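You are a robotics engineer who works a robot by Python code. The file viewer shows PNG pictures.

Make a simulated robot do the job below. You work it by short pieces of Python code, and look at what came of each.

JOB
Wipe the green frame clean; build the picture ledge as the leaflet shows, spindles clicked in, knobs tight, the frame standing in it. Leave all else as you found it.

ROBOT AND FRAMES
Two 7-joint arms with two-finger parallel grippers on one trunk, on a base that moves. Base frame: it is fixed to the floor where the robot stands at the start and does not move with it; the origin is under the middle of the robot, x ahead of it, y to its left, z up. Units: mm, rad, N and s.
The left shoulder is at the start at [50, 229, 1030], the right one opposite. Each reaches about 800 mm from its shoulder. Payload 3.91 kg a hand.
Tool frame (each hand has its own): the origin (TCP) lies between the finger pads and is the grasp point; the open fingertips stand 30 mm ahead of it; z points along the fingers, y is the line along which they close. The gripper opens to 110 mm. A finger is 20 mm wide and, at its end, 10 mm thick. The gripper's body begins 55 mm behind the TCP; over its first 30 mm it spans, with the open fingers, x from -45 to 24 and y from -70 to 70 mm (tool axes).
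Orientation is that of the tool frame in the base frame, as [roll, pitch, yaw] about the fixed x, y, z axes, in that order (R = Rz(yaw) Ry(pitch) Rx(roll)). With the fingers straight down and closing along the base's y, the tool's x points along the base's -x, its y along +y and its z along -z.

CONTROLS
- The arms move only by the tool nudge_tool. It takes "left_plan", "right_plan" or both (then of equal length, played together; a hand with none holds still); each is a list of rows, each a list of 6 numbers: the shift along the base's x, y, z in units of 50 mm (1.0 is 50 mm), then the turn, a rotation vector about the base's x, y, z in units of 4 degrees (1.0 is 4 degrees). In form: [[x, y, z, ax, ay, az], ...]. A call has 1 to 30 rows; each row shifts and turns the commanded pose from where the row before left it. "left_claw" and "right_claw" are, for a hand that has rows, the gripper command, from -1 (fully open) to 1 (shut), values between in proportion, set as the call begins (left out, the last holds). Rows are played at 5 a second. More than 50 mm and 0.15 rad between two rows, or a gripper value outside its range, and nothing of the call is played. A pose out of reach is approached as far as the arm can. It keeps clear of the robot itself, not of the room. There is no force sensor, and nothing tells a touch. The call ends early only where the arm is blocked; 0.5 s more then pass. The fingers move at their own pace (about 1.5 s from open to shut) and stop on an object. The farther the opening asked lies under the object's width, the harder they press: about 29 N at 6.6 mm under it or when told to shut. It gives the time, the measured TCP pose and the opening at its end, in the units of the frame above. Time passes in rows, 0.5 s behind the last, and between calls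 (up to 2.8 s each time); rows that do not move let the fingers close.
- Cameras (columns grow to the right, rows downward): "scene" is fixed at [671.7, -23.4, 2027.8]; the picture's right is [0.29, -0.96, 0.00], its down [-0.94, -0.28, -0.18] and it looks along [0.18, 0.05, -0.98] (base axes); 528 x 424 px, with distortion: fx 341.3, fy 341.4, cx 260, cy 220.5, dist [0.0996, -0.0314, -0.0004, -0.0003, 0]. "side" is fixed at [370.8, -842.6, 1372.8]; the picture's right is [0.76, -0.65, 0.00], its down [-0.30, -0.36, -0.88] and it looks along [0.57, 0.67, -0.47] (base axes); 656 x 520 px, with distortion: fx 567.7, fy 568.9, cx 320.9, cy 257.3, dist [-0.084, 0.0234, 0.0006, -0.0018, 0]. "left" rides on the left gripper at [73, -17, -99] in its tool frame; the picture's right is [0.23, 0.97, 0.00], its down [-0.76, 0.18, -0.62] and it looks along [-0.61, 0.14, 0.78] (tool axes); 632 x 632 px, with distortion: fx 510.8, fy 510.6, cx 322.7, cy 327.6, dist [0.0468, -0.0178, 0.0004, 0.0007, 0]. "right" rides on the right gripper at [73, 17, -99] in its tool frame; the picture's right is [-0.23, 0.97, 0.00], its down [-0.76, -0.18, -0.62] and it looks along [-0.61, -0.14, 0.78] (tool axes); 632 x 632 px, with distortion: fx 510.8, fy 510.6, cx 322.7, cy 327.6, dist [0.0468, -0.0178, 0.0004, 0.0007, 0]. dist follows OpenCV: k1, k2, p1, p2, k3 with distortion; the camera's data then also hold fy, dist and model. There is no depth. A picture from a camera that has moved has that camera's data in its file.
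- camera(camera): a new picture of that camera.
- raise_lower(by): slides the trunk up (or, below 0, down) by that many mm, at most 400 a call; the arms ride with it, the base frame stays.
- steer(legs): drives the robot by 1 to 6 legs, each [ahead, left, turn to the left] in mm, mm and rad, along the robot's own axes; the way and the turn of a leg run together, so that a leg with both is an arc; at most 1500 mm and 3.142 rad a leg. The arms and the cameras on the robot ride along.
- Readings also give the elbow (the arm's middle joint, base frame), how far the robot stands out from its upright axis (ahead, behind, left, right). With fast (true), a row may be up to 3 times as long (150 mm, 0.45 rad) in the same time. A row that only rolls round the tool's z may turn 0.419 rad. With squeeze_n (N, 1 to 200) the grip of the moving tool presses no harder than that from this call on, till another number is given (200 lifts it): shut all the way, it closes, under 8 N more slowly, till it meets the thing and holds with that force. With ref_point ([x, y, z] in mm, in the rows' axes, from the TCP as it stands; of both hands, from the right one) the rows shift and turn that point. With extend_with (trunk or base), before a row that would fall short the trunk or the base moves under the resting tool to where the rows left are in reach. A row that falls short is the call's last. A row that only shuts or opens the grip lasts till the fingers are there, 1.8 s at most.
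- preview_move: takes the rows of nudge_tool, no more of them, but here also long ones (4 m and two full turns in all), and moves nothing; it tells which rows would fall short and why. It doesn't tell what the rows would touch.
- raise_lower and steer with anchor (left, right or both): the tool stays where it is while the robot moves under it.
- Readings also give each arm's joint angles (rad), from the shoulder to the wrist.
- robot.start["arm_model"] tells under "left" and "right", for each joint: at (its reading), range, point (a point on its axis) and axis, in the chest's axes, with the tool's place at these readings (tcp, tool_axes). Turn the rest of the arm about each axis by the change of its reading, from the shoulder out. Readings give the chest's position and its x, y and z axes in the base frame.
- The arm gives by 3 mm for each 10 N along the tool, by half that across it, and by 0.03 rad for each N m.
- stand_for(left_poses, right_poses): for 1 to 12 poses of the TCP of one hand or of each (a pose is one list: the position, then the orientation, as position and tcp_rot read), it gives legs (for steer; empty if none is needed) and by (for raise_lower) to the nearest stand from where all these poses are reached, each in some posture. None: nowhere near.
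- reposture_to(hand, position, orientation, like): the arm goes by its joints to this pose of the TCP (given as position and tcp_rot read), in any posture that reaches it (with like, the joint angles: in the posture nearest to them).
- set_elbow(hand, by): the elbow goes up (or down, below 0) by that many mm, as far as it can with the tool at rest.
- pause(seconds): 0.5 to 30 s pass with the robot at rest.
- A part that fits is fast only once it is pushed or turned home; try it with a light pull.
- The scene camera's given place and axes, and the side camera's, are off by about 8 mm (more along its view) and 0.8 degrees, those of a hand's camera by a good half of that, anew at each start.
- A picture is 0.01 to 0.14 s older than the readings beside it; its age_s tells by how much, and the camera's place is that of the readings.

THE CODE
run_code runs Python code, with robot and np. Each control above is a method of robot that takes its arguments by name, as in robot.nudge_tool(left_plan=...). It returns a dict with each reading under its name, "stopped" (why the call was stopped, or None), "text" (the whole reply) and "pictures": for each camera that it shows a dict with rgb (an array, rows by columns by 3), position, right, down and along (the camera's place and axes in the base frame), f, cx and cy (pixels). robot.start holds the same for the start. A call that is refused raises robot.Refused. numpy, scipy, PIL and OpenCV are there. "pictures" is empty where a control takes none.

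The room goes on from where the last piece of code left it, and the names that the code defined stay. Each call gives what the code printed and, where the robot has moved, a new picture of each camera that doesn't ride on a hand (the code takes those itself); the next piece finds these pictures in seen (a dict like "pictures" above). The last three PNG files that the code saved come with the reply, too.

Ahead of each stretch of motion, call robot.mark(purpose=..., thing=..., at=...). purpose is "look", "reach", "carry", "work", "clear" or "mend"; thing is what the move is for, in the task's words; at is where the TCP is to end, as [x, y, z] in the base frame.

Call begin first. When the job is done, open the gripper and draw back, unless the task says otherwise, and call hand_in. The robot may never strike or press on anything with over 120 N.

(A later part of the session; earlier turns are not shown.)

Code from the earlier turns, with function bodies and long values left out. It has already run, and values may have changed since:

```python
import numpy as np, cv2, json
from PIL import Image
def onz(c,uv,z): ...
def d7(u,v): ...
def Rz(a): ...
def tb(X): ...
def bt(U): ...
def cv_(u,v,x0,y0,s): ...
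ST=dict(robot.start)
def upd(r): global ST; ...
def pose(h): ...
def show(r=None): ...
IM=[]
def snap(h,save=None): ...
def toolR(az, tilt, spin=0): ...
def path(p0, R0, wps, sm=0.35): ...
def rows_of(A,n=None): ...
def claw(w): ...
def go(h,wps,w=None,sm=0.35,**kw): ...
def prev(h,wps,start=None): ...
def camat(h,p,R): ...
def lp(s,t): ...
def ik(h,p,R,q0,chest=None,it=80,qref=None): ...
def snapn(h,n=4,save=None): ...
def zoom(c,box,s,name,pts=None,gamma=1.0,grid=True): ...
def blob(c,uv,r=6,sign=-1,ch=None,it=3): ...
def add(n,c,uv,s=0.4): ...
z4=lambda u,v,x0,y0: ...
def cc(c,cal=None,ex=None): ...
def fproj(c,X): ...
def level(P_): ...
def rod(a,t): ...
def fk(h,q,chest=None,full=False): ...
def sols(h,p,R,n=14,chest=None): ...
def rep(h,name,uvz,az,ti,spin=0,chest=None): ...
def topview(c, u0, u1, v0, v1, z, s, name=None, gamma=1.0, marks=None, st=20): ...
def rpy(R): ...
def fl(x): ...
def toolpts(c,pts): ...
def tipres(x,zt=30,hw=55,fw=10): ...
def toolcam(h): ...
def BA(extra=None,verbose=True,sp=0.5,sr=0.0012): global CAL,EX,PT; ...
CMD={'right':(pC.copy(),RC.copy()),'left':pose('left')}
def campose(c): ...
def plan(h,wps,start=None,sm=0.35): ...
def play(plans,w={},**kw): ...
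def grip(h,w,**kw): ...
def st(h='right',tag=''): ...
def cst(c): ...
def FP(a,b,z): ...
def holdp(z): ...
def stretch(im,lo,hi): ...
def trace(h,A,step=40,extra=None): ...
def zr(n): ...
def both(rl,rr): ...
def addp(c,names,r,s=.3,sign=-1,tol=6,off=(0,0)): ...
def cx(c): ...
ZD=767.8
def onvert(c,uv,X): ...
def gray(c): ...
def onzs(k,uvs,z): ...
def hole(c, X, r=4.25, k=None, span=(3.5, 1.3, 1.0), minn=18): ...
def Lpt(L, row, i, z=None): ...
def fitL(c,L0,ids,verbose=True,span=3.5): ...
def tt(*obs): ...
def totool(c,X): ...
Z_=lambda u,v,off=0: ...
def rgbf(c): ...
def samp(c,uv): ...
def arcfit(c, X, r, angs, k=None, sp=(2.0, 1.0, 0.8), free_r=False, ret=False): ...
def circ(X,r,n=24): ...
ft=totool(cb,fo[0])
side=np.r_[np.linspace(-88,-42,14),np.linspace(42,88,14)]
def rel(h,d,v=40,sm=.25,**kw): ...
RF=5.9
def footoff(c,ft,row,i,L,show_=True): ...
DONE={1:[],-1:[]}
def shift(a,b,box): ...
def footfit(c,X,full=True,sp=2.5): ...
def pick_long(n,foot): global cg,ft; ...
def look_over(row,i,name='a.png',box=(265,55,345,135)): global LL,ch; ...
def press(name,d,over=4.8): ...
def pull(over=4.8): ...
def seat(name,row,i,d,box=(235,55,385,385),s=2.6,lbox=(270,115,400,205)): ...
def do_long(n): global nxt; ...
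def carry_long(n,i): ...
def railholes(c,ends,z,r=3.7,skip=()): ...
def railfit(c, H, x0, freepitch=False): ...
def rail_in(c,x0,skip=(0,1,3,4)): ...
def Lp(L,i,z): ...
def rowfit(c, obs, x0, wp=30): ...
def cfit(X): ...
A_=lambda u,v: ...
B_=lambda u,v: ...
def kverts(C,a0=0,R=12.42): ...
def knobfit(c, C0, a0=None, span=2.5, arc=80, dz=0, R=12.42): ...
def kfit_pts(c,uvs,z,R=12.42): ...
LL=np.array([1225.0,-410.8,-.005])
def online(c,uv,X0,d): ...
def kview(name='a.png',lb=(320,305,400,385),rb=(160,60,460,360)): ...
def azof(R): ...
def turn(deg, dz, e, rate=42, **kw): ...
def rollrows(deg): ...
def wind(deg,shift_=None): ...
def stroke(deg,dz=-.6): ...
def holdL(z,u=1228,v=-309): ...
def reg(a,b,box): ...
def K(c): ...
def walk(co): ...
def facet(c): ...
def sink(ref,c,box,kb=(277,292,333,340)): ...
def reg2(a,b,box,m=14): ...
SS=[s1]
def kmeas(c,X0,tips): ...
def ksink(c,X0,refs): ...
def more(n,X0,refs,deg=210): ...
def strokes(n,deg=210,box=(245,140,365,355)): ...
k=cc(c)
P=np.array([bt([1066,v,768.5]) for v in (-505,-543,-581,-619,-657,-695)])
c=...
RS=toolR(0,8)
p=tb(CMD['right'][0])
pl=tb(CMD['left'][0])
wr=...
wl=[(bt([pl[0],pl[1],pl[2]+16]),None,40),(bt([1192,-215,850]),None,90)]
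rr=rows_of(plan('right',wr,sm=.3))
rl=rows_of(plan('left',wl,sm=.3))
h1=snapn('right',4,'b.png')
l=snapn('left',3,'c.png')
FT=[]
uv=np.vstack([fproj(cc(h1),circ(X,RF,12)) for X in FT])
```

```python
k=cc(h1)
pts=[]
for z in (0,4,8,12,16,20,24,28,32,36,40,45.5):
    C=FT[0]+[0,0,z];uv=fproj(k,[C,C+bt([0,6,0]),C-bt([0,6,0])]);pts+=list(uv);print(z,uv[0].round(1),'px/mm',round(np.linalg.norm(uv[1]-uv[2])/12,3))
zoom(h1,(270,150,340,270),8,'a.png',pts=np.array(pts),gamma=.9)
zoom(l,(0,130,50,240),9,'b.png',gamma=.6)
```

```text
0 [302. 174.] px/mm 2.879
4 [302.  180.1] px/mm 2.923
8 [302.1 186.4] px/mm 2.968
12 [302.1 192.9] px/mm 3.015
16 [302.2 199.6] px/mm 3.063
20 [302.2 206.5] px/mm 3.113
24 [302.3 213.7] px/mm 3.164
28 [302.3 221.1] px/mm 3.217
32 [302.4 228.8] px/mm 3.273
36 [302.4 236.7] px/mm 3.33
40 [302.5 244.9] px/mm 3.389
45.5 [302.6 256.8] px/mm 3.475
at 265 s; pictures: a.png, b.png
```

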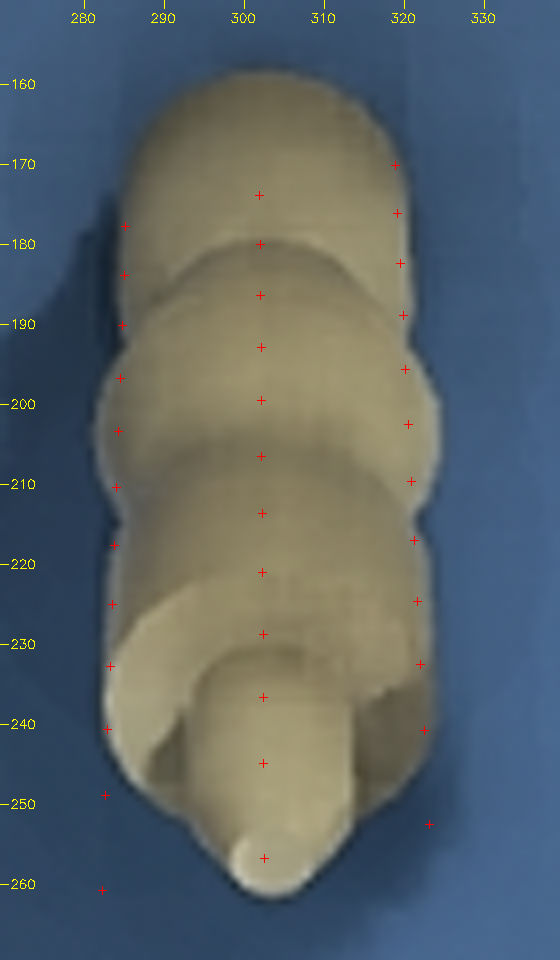

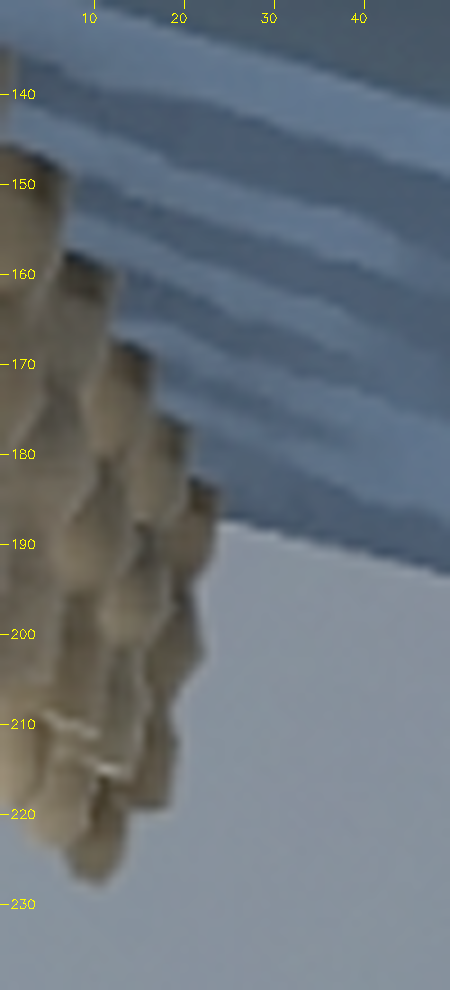

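```python
Lr,H=fitL(h1,LL+[1,2,0],[(-1,3),(-1,4)],span=4);print(LL,Lr)
ZG=812.8
def grasp_short(n,foot):
    global ft,cg
    grip('right',0);cg=snapn('right',4);cst(cg)
    f=footfit(cg,bt([*foot,768.5]));ft=totool(cg,f[0]);print(' width',ST['right_width'],'foot',tb(f[0]),round(f[2],3),'tool',ft)
    nx=footfit(cg,f[0]+bt([0,-37.9,0])) if n<6 else None
    if nx: print(' next',tb(nx[0]),round(nx[2],3))
    zoom(cg,(130,170,370,370),3.5,'c.png',np.vstack([fproj(cc(cg),circ(X[0],RF,12)) for X in (f,nx) if X]),.8)
    return tb(nx[0])[:2] if nx else None
robot.mark(purpose='reach',thing='short spindle 1',at=fl(bt([1066.2,-505.6,ZG])))
go('right',[(bt([1066.2,-505.6,840]),None,50),(bt([1066.2,-505.6,ZG]),None,60)],w=22,sm=.25);st()
nxt=grasp_short(1,[1069,-504.6])
```

```text
L [1228.33 -410.69] yaw -0.0086 [(-1, 3, [0.01, 0.06], np.float64(4.18)), (-1, 4, [-0.01, -0.06], np.float64(4.2))]
[1225.   -410.8    -0.01] [1228.33 -410.69   -0.01]
 t 266.4 right cmd [1066.2 -505.6  812.8] read-cmd [-0.31  0.4  -0.6 ] rot [-0.6  1.6 -2.1] w 22.1 q [ 0.75  1.44 -1.08  1.87  1.31 -1.16  0.45] chest z 1124.4
   view 135 cam-cmd [-0.28  0.72 -0.59] rot [-2.3 -1.2 -2.3]
 width 11.3 foot [1070.11 -505.31  768.5 ] 0.076 tool [ 1.99 -0.32 43.86]
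 next [1069.72 -542.75  768.5 ] 0.058
at 267 s; pictures: scene, side, c.png
```

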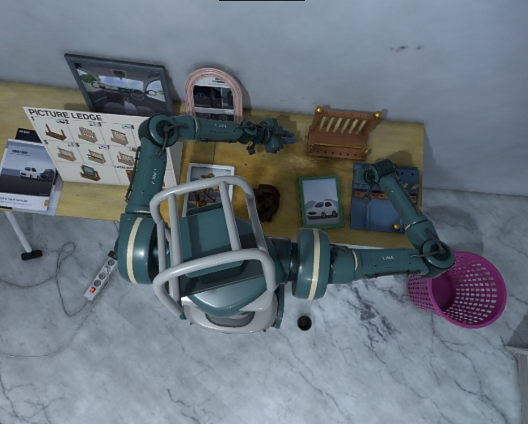

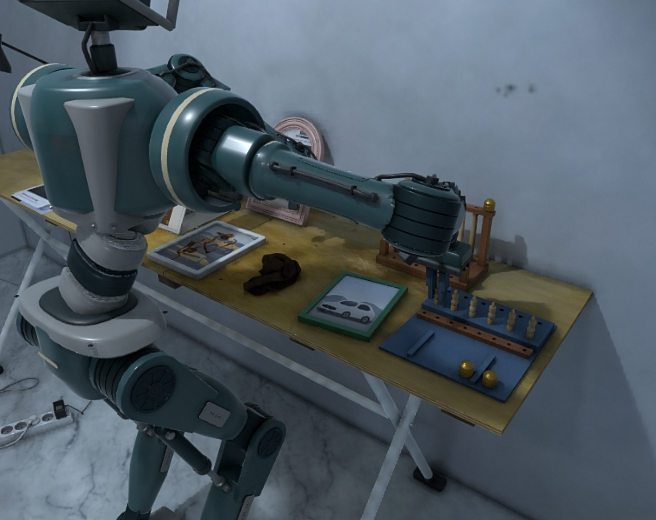

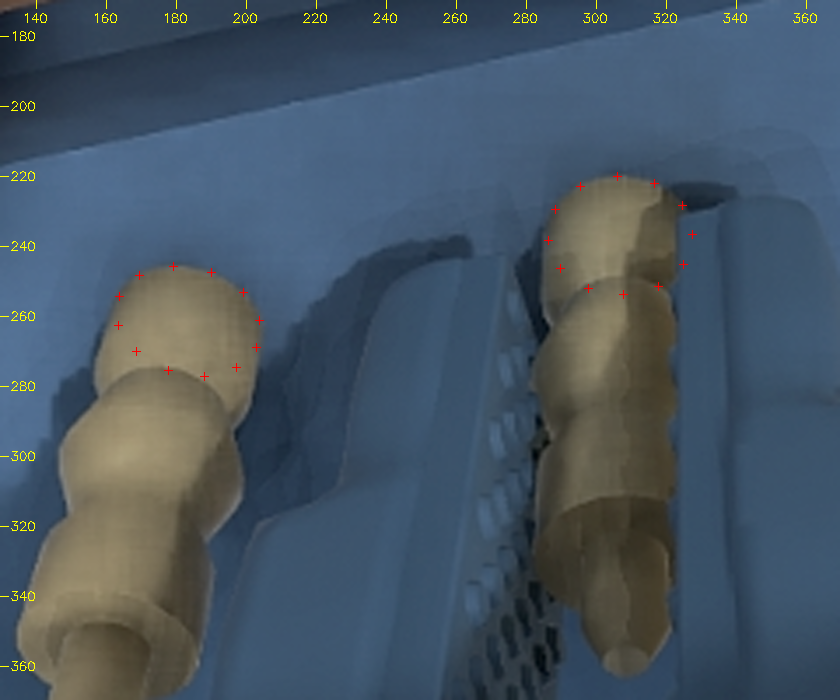

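```python
LL=np.array([1227.0,-410.5,-.008]);BIAS=np.array([0.,0,0])
def carry_short(n,i):
    h=tb(Lpt(LL,-1,i));p=tb(CMD['right'][0]);t=h+[0,0,16.5]-tb(RS@ft)+BIAS
    robot.mark(purpose='carry',thing=f'short spindle {n}',at=fl(bt(t)))
    zt=872
    w=[(bt([p[0],p[1],p[2]+20]),None,65),(bt([p[0]+8,p[1]+.25*(t[1]-p[1]),zt]),None,170),(bt([1140,t[1]-8,zt]),None,220),(bt([t[0]-3,t[1],862]),None,170),(bt([t[0],t[1],848]),None,90),(bt(t),None,50)]
    go('right',w,sm=.3);st()
carry_short(1,0)
d,im,d2=look_over(-1,0,'a.png',(255,170,355,290));print(d2)
Image.fromarray(ch['rgb']).save('b.png');l=snapn('left',3);zoom(l,(130,90,310,260),5,'c.png',gamma=.6)
```

```text
t 269.9 right cmd [1178.44 -338.39  828.01] read-cmd [ 0.45 -0.7   0.09] rot [-0.6 -0.4 -2.1] w 11.3 q [ 1.02  0.84 -1.13  1.65  1.12 -1.49  0.72] chest z 1122.3
   view 136 cam-cmd [ 1.97 -0.12 -0.01] rot [-2.1 -0.1 -2.7]
 L [1228.6  -411.41] yaw -0.0121 [(-1, 1, [0.02, 0.1], np.float64(4.24)), (-1, 2, [-0.01, 0.0], np.float64(4.23)), (-1, 3, [-0.01, -0.11], np.float64(4.25))]
 foot [1184.32 -339.07  784.29] 0.097 tool [ 2.22 -0.45 43.83] | hole arc [1184.49 -339.25  767.8 ] 0.046 | by row [1184.47 -339.44  767.8 ]
 needed [  0.16  -0.18 -16.49]
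[  0.14  -0.38 -16.49]
at 270 s; pictures: scene, side, a.png, b.png, c.png
```

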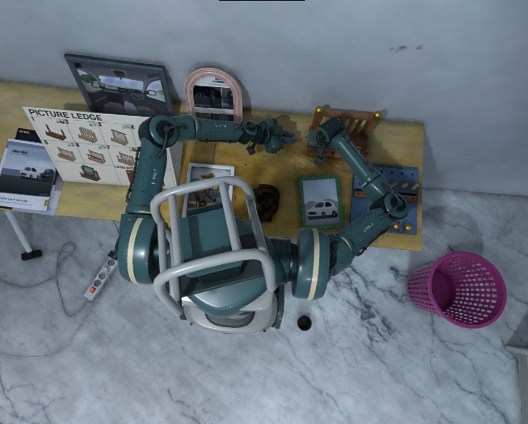

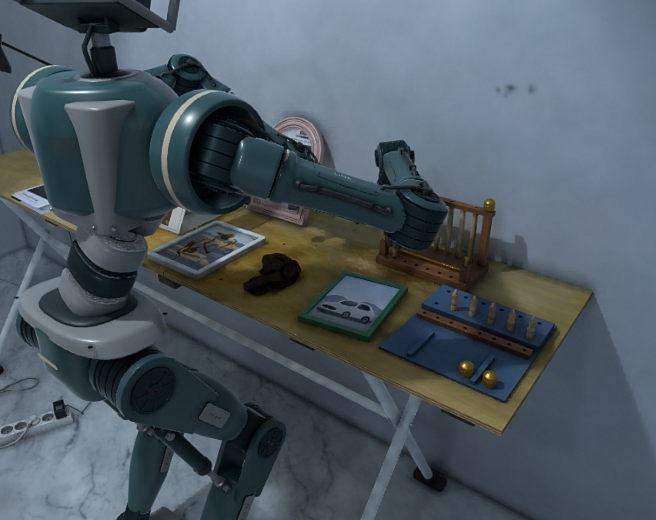

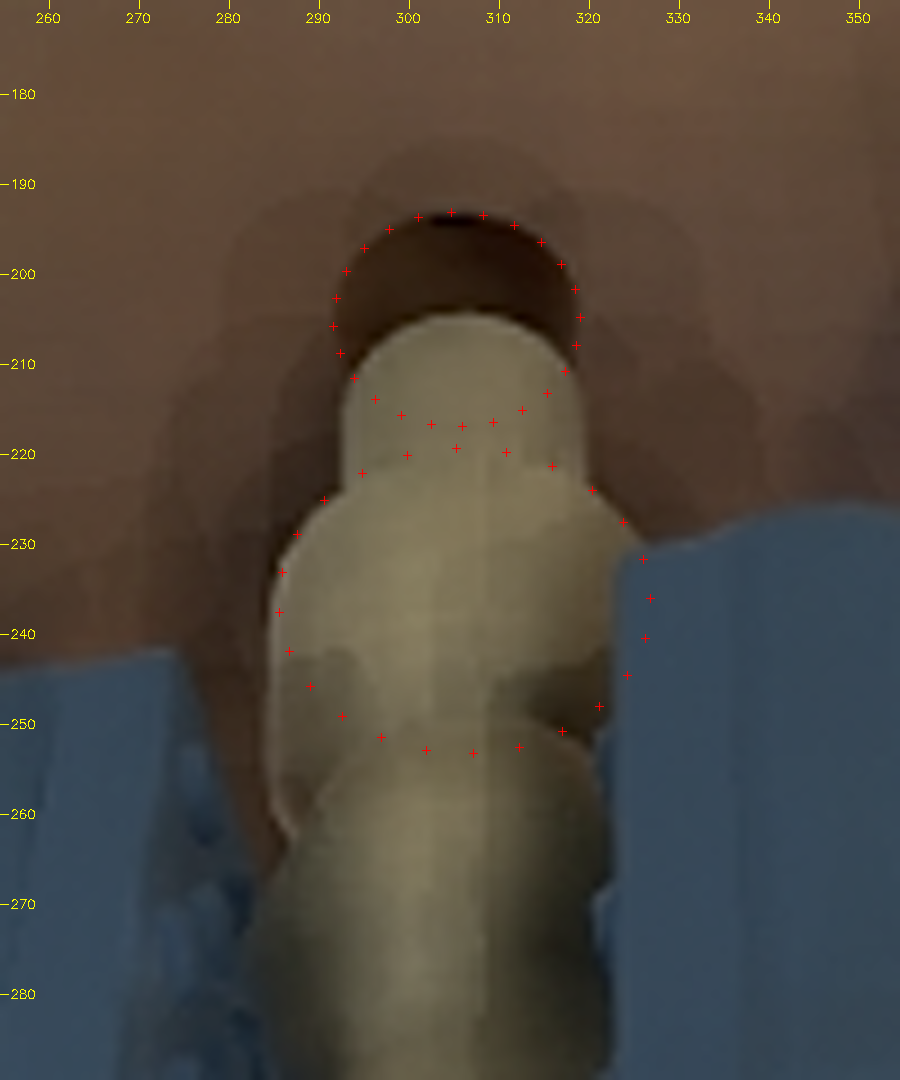

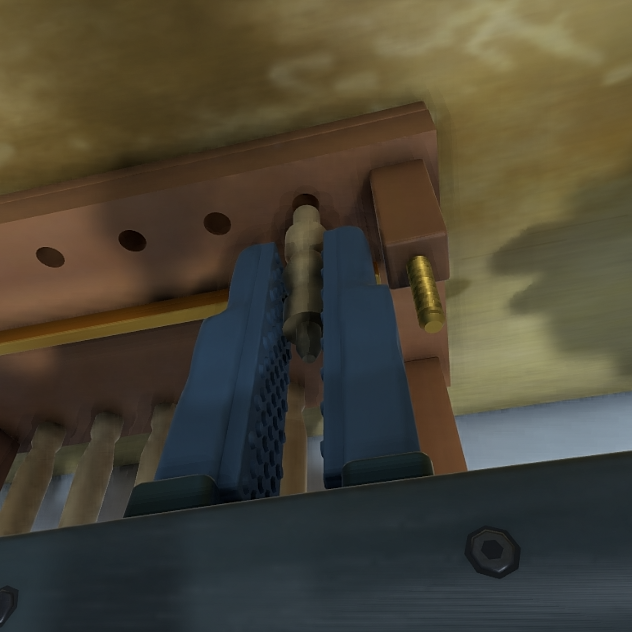

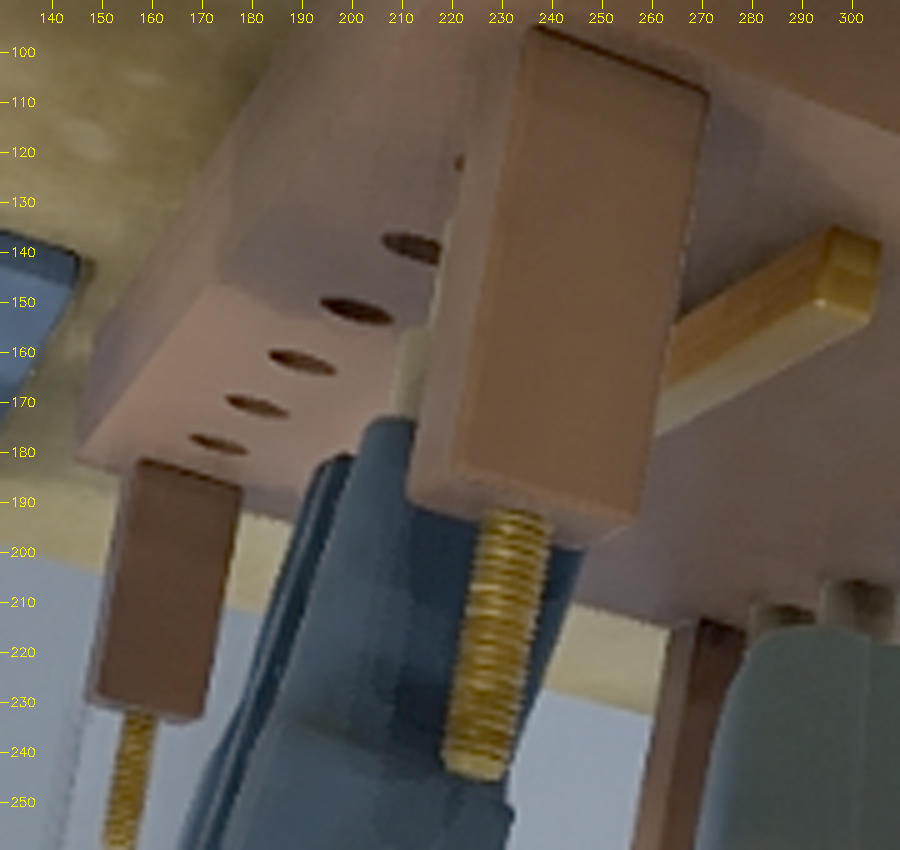

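```python
fz=seat('short spindle 1',-1,0,(d+d2)/2+[-.2,0,0],box=(225,170,395,385),s=3.6,lbox=(150,100,280,220))
```

```text
t 271.4 right cmd [1178.39 -338.67  806.72] read-cmd [ 1.15 -0.25  4.48] rot [-0.6 -2.4 -2.1] w 11.2 q [ 0.99  0.84 -1.14  1.63  1.1  -1.46  0.71] chest z 1122.3
   view 138 cam-cmd [-0.14 -0.05  4.42] rot [-2.2 -2.7 -3.6]
 foot above deck -0.37
 t 273.1 right cmd [1178.39 -338.67  818.57] read-cmd [ 1.48  1.83 -0.87] rot [-3.6  4.6 -2.5] w 13.2 q [ 1.    0.83 -1.14  1.63  1.11 -1.48  0.72] chest z 1122.3
   view 139 cam-cmd [ 1.11  1.06 -0.03] rot [-5.8  7.3 -2.2]
at 273 s; pictures: scene, side
```

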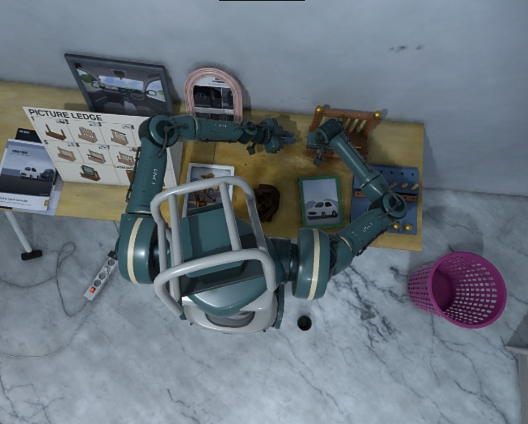

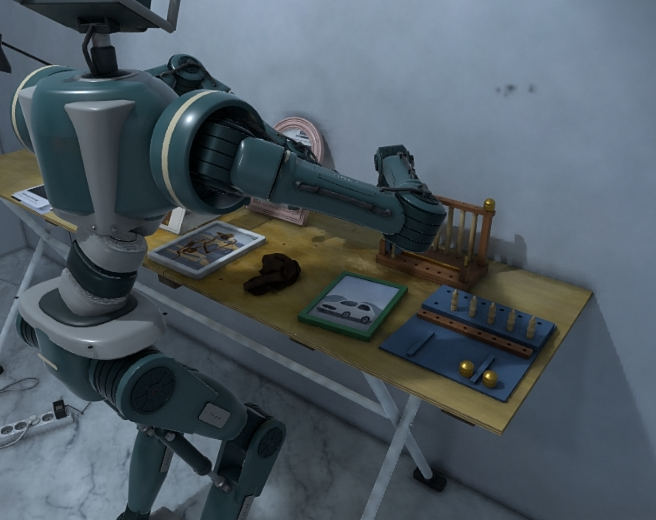

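```python
a,b=IM[138],IM[139]
Image.fromarray(np.hstack([zoom(a,(225,170,395,385),3.6,None,None,.8),zoom(b,(225,170,395,385),3.6,None,fproj(cc(b),circ(Lpt(LL,-1,0),RF,12)),.8)])).save('a.png')
zoom(IM[140],(150,100,280,220),6,'b.png',gamma=.6)
for c in (a,b):
    f=footfit(c,Lpt(LL,-1,0));L_,H=fitL(c,LL,[(-1,1),(-1,2),(-1,3)]);print(tb(f[0]-Lpt(L_,-1,0)),f[2],totool(c,f[0]))
```

```text
L [1226.34 -411.25] yaw -0.0134 [(-1, 1, [-0.0, -0.0], np.float64(4.22)), (-1, 2, [0.01, 0.01], np.float64(4.23)), (-1, 3, [-0.01, -0.01], np.float64(4.23))]
[-0.1  -0.04  0.  ] 0.0851034015464327 [ 2.23 -0.42 43.46]
 L [1228.53 -411.03] yaw -0.0130 [(-1, 1, [0.03, 0.28], np.float64(4.26)), (-1, 2, [0.0, 0.01], np.float64(4.27)), (-1, 3, [-0.03, -0.31], np.float64(4.28))]
[-0.1   0.65  0.  ] 0.06747724586399872 [ 1.88 -0.45 50.94]
at 273 s; pictures: a.png, b.png
```

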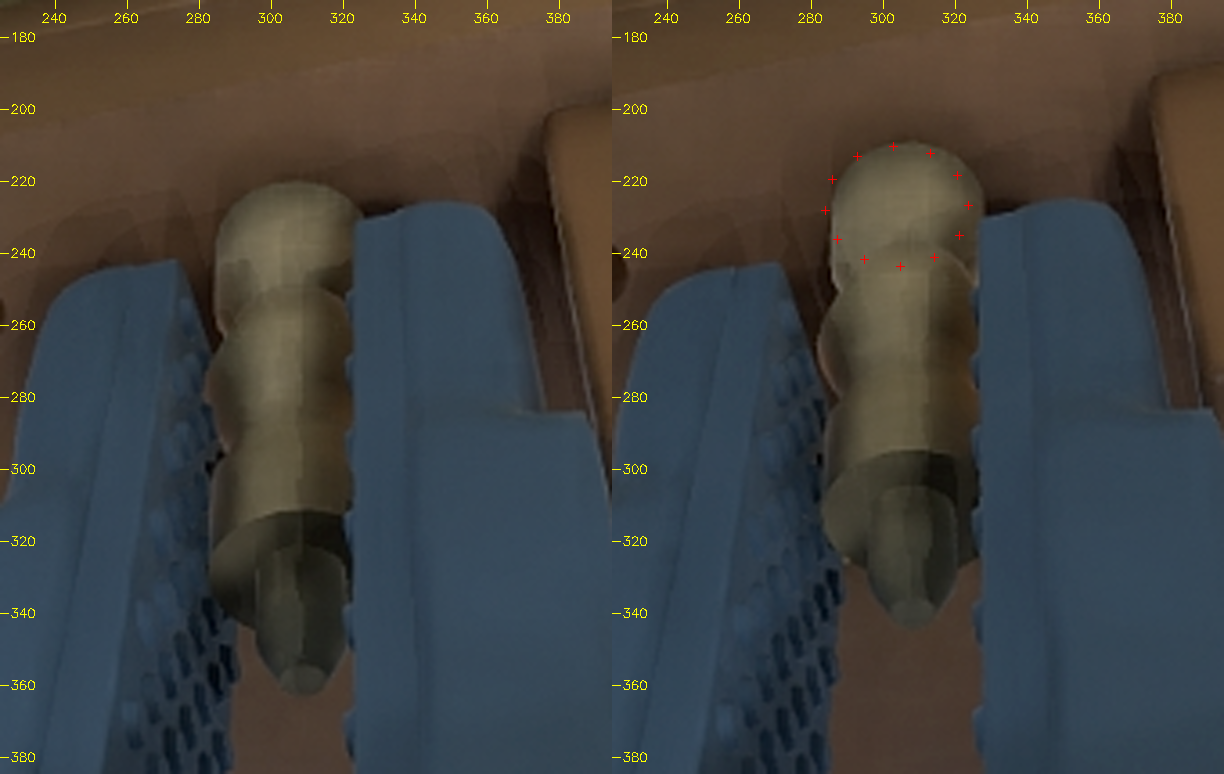

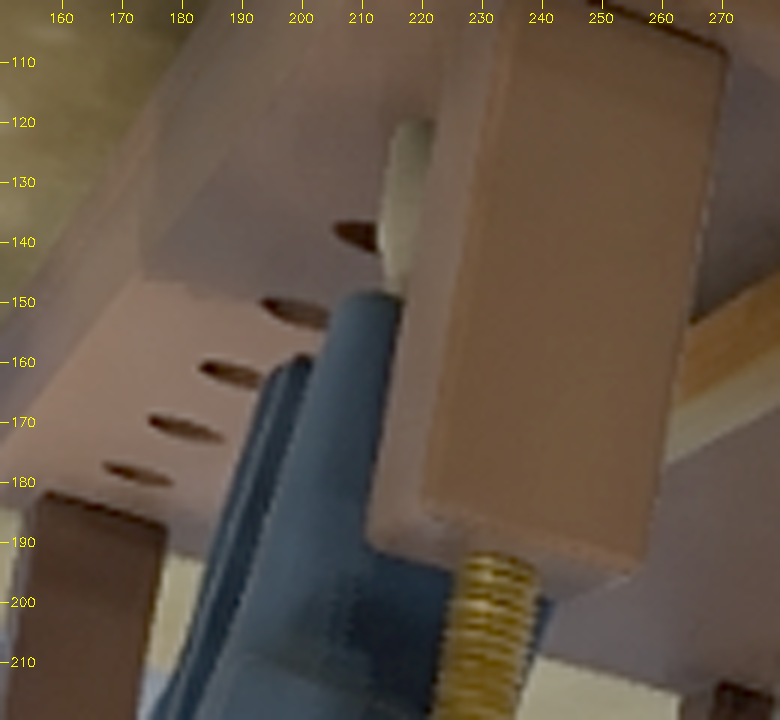

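```python
DONE[-1].append(0)
LL=np.array([1227.3,-411.2,-.013]);BIAS=np.array([-.6,.3,0])
def seat_short(name,i,d):
    c1,fz=press(name,d)
    defl=((pose('right')[0]+campose(c1)[0])/2-CMD['right'][0])[2]
    box=(215,170,395,385);ims=[zoom(c1,box,3.2,None,None,.8)];ok=False
    if fz<1.5:
        c2_=pull(float(np.clip(defl+.8,4,8)))
        ims.append(zoom(c2_,box,3.2,None,None,.8))
        p,R=campose(c2_);X=p+R@ft;f=footfit(c2_,np.r_[X[:2],ZD],sp=3);tz=totool(c2_,f[0]);ex=totool(c2_,np.r_[X[:2],ZD])
        print(' after pull: foot in tool',tz,'if stayed',ex,round(f[2],3));ok=np.abs(tz-ex)[:2].max()<1.2
    l=snapn('left',3);ims.append(zoom(l,(140,100,260,215),3.2*215/115,None,None,.6)[:ims[0].shape[0]])
    H_=min(x.shape[0] for x in ims);Image.fromarray(np.hstack([x[:H_] for x in ims])).save('a.png');return ok
def do_short(n):
    global nxt,LL
    i=n-1;p=tb(CMD['right'][0]);g=np.array([nxt[0]-2.8,nxt[1]-.3,ZG])
    robot.mark(purpose='reach',thing=f'short spindle {n}',at=fl(bt(g)))
    w=[(bt([p[0],p[1],p[2]+1]),None,5),(bt([p[0]-2,p[1],856]),None,110),(bt([p[0]-45,p[1]-30,868]),None,200),(bt([g[0]+14,g[1]+18,864]),None,230),(bt([g[0],g[1],846]),None,130),(bt(g),None,65)]
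    go('right',w,w=19,sm=.3,squeeze_n=200);st()
    nxt=grasp_short(n,nxt)
    assert 10<ST['right_width']<12.6 and abs(ft[1])<1.5
    carry_short(n,i);L0=LL.copy()
    d,im,d2=look_over(-1,i,'b.png',(255,170,355,290));print(d2);LL=(LL+L0)/2
    if np.abs(d-d2).max()<.7 and np.abs(d[:2]).max()<2.2:
        if seat_short(f'short spindle {n}',i,(d+d2)/2+[-.2,0,0]): DONE[-1].append(i)
    else: print('not pressed')
    print(DONE)
do_short(2)
```

```text
t 276.4 right cmd [1066.92 -543.05  812.8 ] read-cmd [-0.29  0.11  0.2 ] rot [-3.6 -3.4 -2.5] w 18.8 q [ 0.75  1.48 -1.09  1.77  1.38 -1.12  0.32] chest z 1124.3
   view 141 cam-cmd [-0.   -0.58 -0.94] rot [-4.1 -2.6 -0.2]
 width 11.7 foot [1068.6  -543.83  768.5 ] 0.056 tool [ 4.49 -0.02 43.16]
 next [1068.24 -580.81  768.5 ] 0.02
 t 279.8 right cmd [1180.7  -367.45  827.66] read-cmd [-0.74 -0.47  0.34] rot [-3.6 -3.4 -0.5] w 11.6 q [ 1.    0.89 -1.1   1.63  1.13 -1.48  0.65] chest z 1122.9
   view 142 cam-cmd [-0.98 -0.79  0.1 ] rot [-5.5 -1.3 -0.2]
 L [1226.6  -412.05] yaw -0.0110 [(-1, 2, [0.02, 0.2], np.float64(4.26)), (-1, 3, [-0.01, 0.01], np.float64(4.23)), (-1, 4, [-0.0, -0.21], np.float64(4.27))]
 foot [1181.15 -368.59  784.41] 0.07 tool [ 4.67 -0.11 43.13] | hole arc [1182.08 -368.33  767.8 ] 0.024 | by row [1182.07 -368.7   767.8 ]
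 needed [  0.93   0.26 -16.61]
[  0.92  -0.12 -16.61]
 t 281.7 right cmd [1181.42 -367.38  806.26] read-cmd [ 1.47  0.8  11.74] rot [ -2.6 -15.4  -1.4] w 11.6 q [ 0.98  0.89 -1.11  1.61  1.11 -1.45  0.65] chest z 1122.7
   view 143 cam-cmd [ 0.91  0.75 10.48] rot [ -6.9 -16.7  -1.8]
 foot above deck 5.61
{1: [0, 1, 2, 3, 4, 5], -1: [0]}
at 282 s; pictures: scene, side, c.png, b.png, a.png
```

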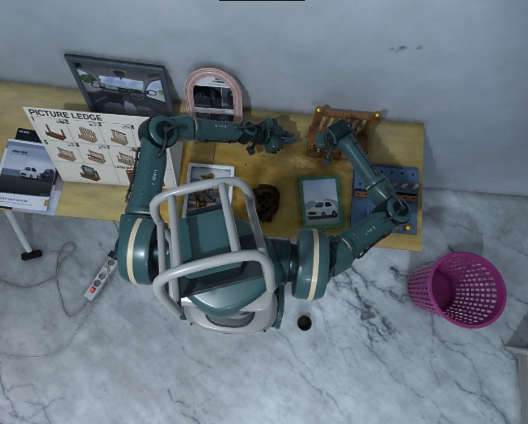

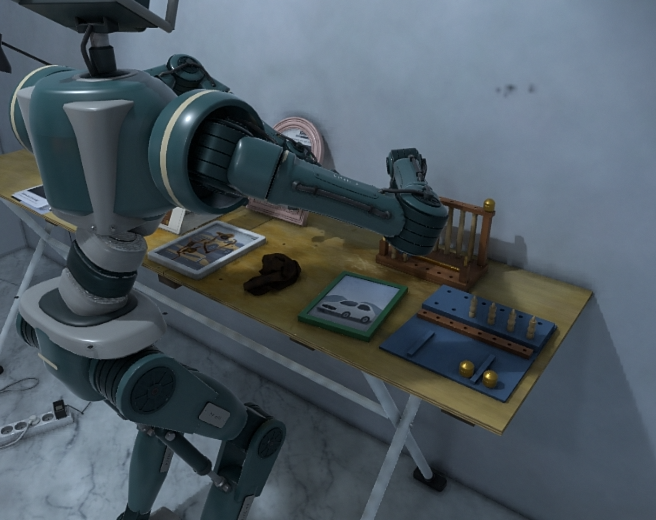

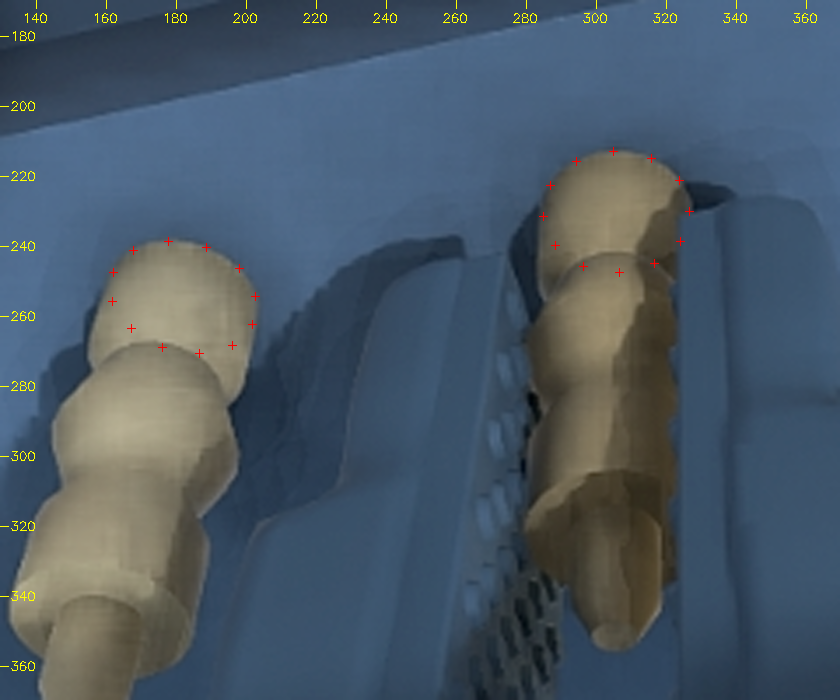

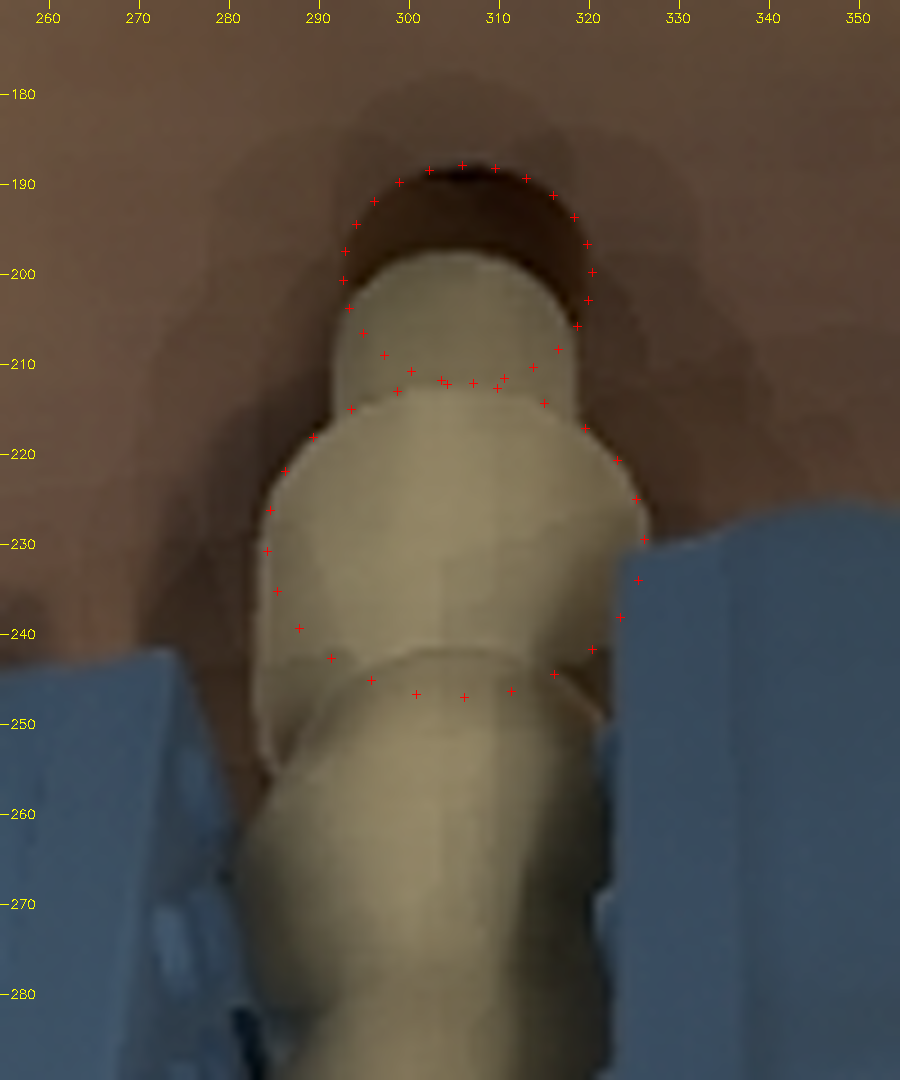

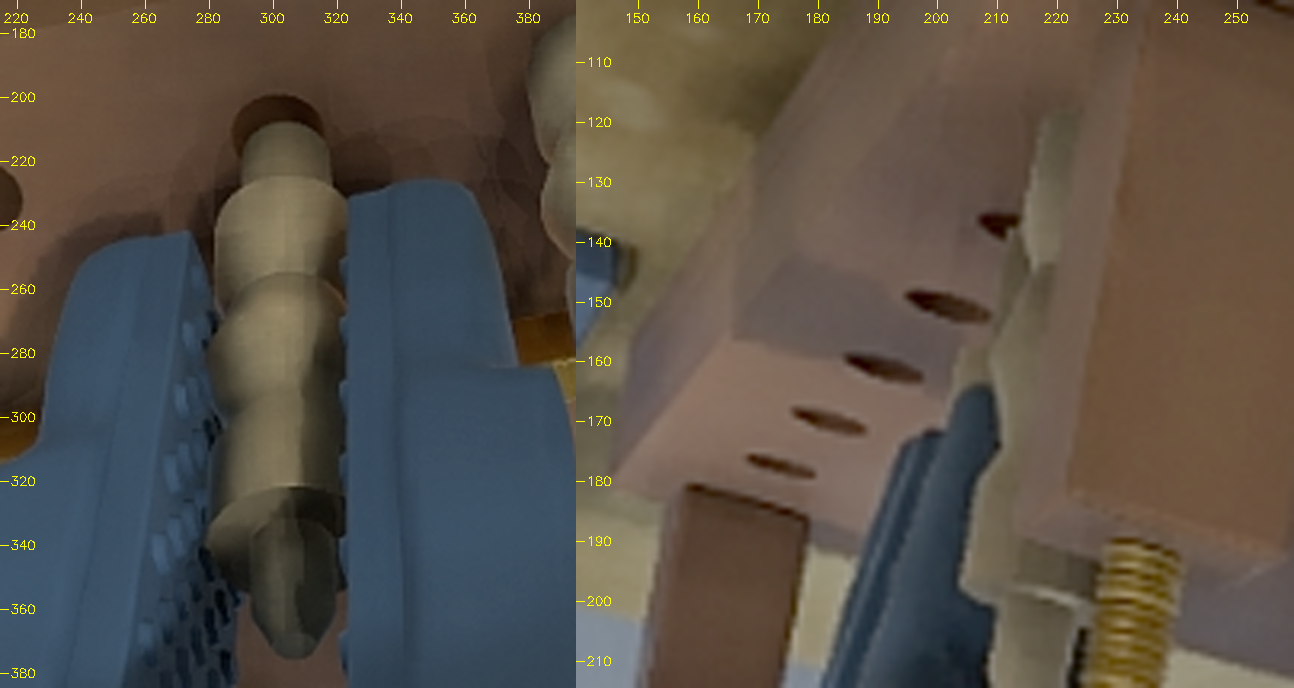

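```python
c=IM[143];k=cc(c)
L_,H=fitL(c,LL,[(-1,2),(-1,3),(-1,4)]);Hh=Lpt(L_,-1,1)
h=arcfit(c,Hh,4.22,np.linspace(-75,75,29),sp=(.7,.7,.5));print('hole',tb(Hh),tb(h[0]))
te=arcfit(c,h[0]+bt([2,.7,0]),3.75,np.linspace(-60,60,25),sp=(1,.7,.5));print('tenon end',tb(te[0]-h[0]),te[2])
f=footfit(c,te[0]+[0,0,10],False,1.4);print('foot',tb(f[0]-h[0]),f[2],totool(c,f[0]))
print('tip',tb(onz(k,(306.5,371.5),ZD+55.5)-h[0]))
c=IM[142];k=cc(c);p,R=campose(c);F=p+R@ft
te=arcfit(c,F-[0,0,10],3.75,np.linspace(-60,60,25),sp=(1,.7,.5));print('before: tenon end - foot',tb(te[0]-F),te[2]);print('tip',tb(onz(k,(305,351),F[2]+45.5)-F))
c=IM[136];k=cc(c);p,R=campose(c);F=p+R@np.array([2.1,-.4,43.85])
te=arcfit(c,F-[0,0,10],3.75,np.linspace(-60,60,25),sp=(1,.7,.5));print('spindle 1: tenon end - foot',tb(te[0]-F),te[2])
zoom(IM[143],(270,185,340,255),12,'a.png',gamma=.7)
```

```text
L [1226.62 -410.71] yaw -0.0104 [(-1, 2, [0.01, -0.01], np.float64(4.22)), (-1, 3, [-0.02, 0.0], np.float64(4.23)), (-1, 4, [0.01, 0.01], np.float64(4.24))]
hole [1182.07 -367.39  767.8 ] [1182.05 -367.48  767.8 ]
tenon end [2.37 0.09 0.  ] 0.017577896422594108
foot [ 2.85 -0.08 10.  ] 0.10106270053473843 [ 3.53 -0.65 38.87]
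tip [ 3.    0.25 55.5 ]
before: tenon end - foot [ -0.69   0.03 -10.  ] 0.032873189249186474
tip [-0.56 -0.22 45.5 ]
spindle 1: tenon end - foot [ -0.63   0.14 -10.  ] 0.03667302098826486
at 282 s; pictures: a.png
```

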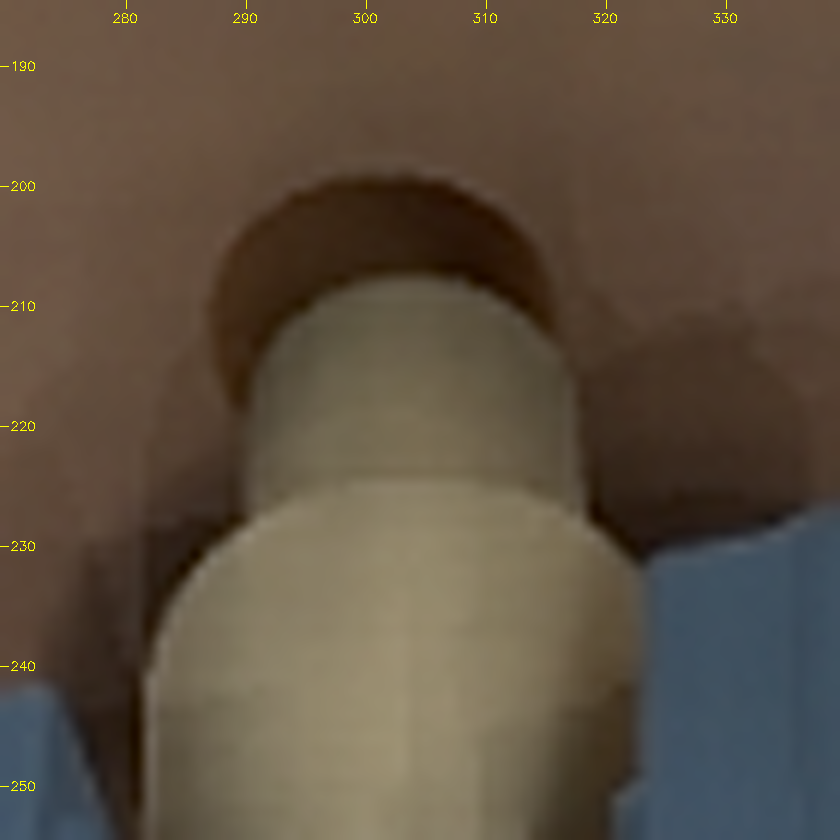

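```python
ft=np.array([3.6,-.5,38.9]);TL=10.;RT=3.95
def tenon(i,name='a.png'):
    c=snapn('right',5);k=cc(c);p,R=campose(c);F=p+R@ft
    ids=[(-1,j) for j in range(6) if j not in DONE[-1] and j!=i][:3]
    Lr=fitL(c,LL,ids)[0] if ids else LL
    h=arcfit(c,Lpt(Lr,-1,i),4.22,np.linspace(-65,65,27),sp=(.7 if ids else 2,.7,.5))
    te=arcfit(c,F-[0,0,TL],RT,np.linspace(-60,60,25),sp=(1.4,.7,.5));f=footfit(c,F,False,1.4)
    print(' hole',tb(h[0]),'row',tb(Lpt(Lr,-1,i)),'| needed by tenon',tb(h[0]-te[0]),round(te[2],3),'by foot',tb(h[0]-f[0]),round(f[2],3));cst(c)
    zoom(c,(260,175,350,265),9,name,np.r_[fproj(k,circ(f[0],RF)),fproj(k,circ(h[0],4.22)),fproj(k,circ(te[0],RT))],.7)
    return tb(h[0]-te[0]),tb(h[0]-f[0])
p=CMD['right'][0]
robot.mark(purpose='mend',thing='short spindle 2',at=fl(p+bt([-1,0,12.5])))
go('right',[(p+bt([0,0,9.5]),None,25),(p+bt([-1,0,12.5]),None,10)],sm=.2);st()
dt_,df_=tenon(1)
```

```text
t 283.0 right cmd [1180.42 -367.38  818.76] read-cmd [ 0.9   1.12 -0.76] rot [-3.6 -2.4 -3.5] w 11.3 q [ 0.98  0.89 -1.11  1.62  1.12 -1.46  0.65] chest z 1123.1
 L [1227.54 -411.25] yaw -0.0122 [(-1, 2, [0.01, 0.18], np.float64(4.25)), (-1, 3, [-0.0, -0.0], np.float64(4.24)), (-1, 4, [-0.01, -0.17], np.float64(4.28))]
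 hole [1183.57 -367.72  767.8 ] row [1183.06 -367.85  767.8 ] | needed by tenon [ 1.26 -0.31 -1.51] 0.045 by foot [  0.86  -0.06 -11.51] 0.095
   view 145 cam-cmd [ 0.07  0.68 -0.44] rot [-6.5 -3.9 -2.4]
at 283 s; pictures: scene, side, a.png
```

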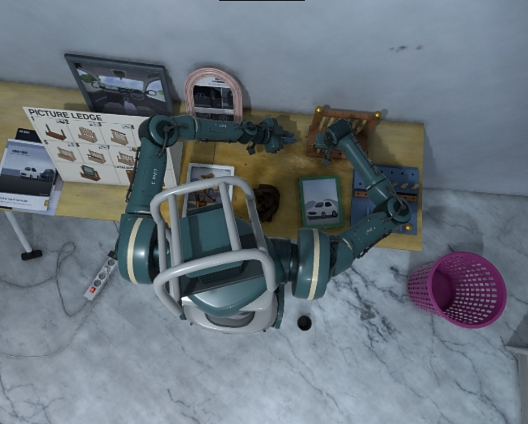

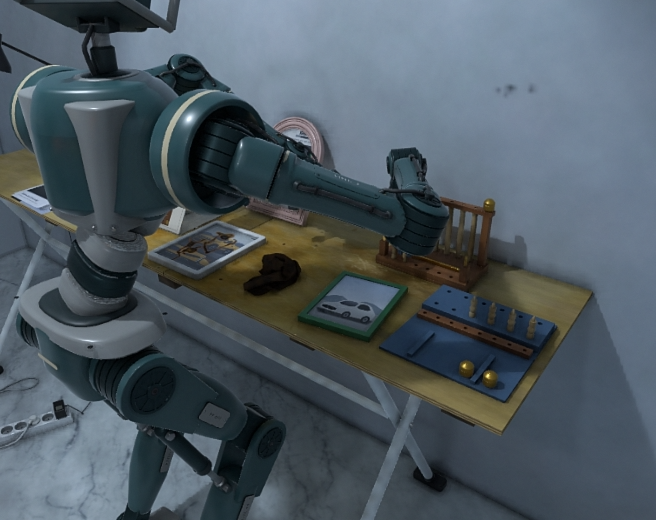

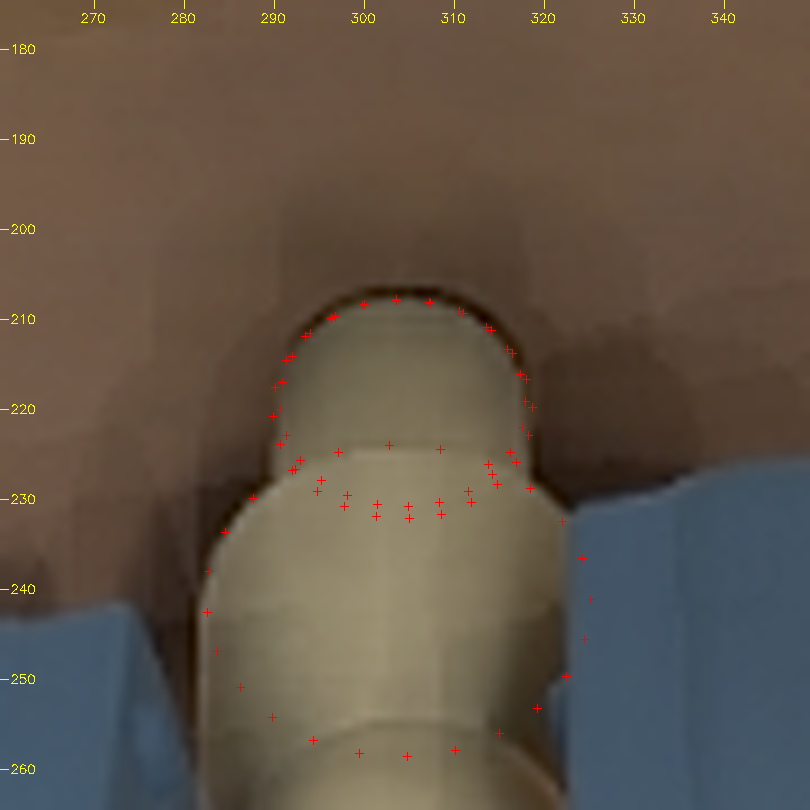

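```python
def enter(name,d,depth=3.5):
    p0=CMD['right'][0];t=p0+bt([d[0],d[1],d[2]+TL-depth])
    robot.mark(purpose='work',thing=name+' (press home, light pull)',at=fl(t-[0,0,TL-depth+4.8]))
    go('right',[(p0+bt([d[0],d[1],-.3*(abs(d[0])+abs(d[1]))]),None,7),(t,None,14)],sm=.2);st()
    c=snapn('right',3);cst(c);p,R=campose(c);fz=((p+pose('right')[0])/2+R@ft)[2]-ZD;print(' foot above deck %.2f'%fz)
    zoom(c,(260,175,350,265),9,'b.png',None,.7);return fz
fz=enter('short spindle 2',np.array([.2,-.15,-11.5]),4)
if fz<8:
    if seat_short('short spindle 2',1,np.array([0,0,-fz])): DONE[-1].append(1)
print(DONE)
```

```text
t 284.1 right cmd [1180.62 -367.53  813.26] read-cmd [ 0.9   1.23 -1.36] rot [-3.6 -2.4 -3.5] w 11.3 q [ 0.98  0.89 -1.13  1.61  1.12 -1.43  0.65] chest z 1125.2
   view 146 cam-cmd [-0.08 -0.27 -1.37] rot [-5.  -2.7 -2.2]
 foot above deck 5.08
 t 285.1 right cmd [1180.62 -367.53  803.38] read-cmd [0.09 0.78 3.02] rot [-0.6 -7.4  0.9] w 11.3 q [ 0.97  0.88 -1.13  1.6   1.11 -1.42  0.65] chest z 1124.5
   view 147 cam-cmd [0.89 0.14 3.08] rot [-3.8 -6.2 -0.6]
 foot above deck -0.34
 t 286.9 right cmd [1180.62 -367.53  813.98] read-cmd [ 0.65 -0.97 -0.48] rot [ 1.6  2.6 -0.8] w 13.1 q [ 0.98  0.89 -1.13  1.6   1.13 -1.44  0.64] chest z 1124.0
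   view 148 cam-cmd [ 0.67  0.14 -0.85] rot [-1.   4.  -0.6]
 after pull: foot in tool [ 4.94 -0.38 45.08] if stayed [ 4.45 -0.49 45.14] 0.081
{1: [0, 1, 2, 3, 4, 5], -1: [0, 1]}
at 287 s; pictures: scene, side, b.png, a.png
```

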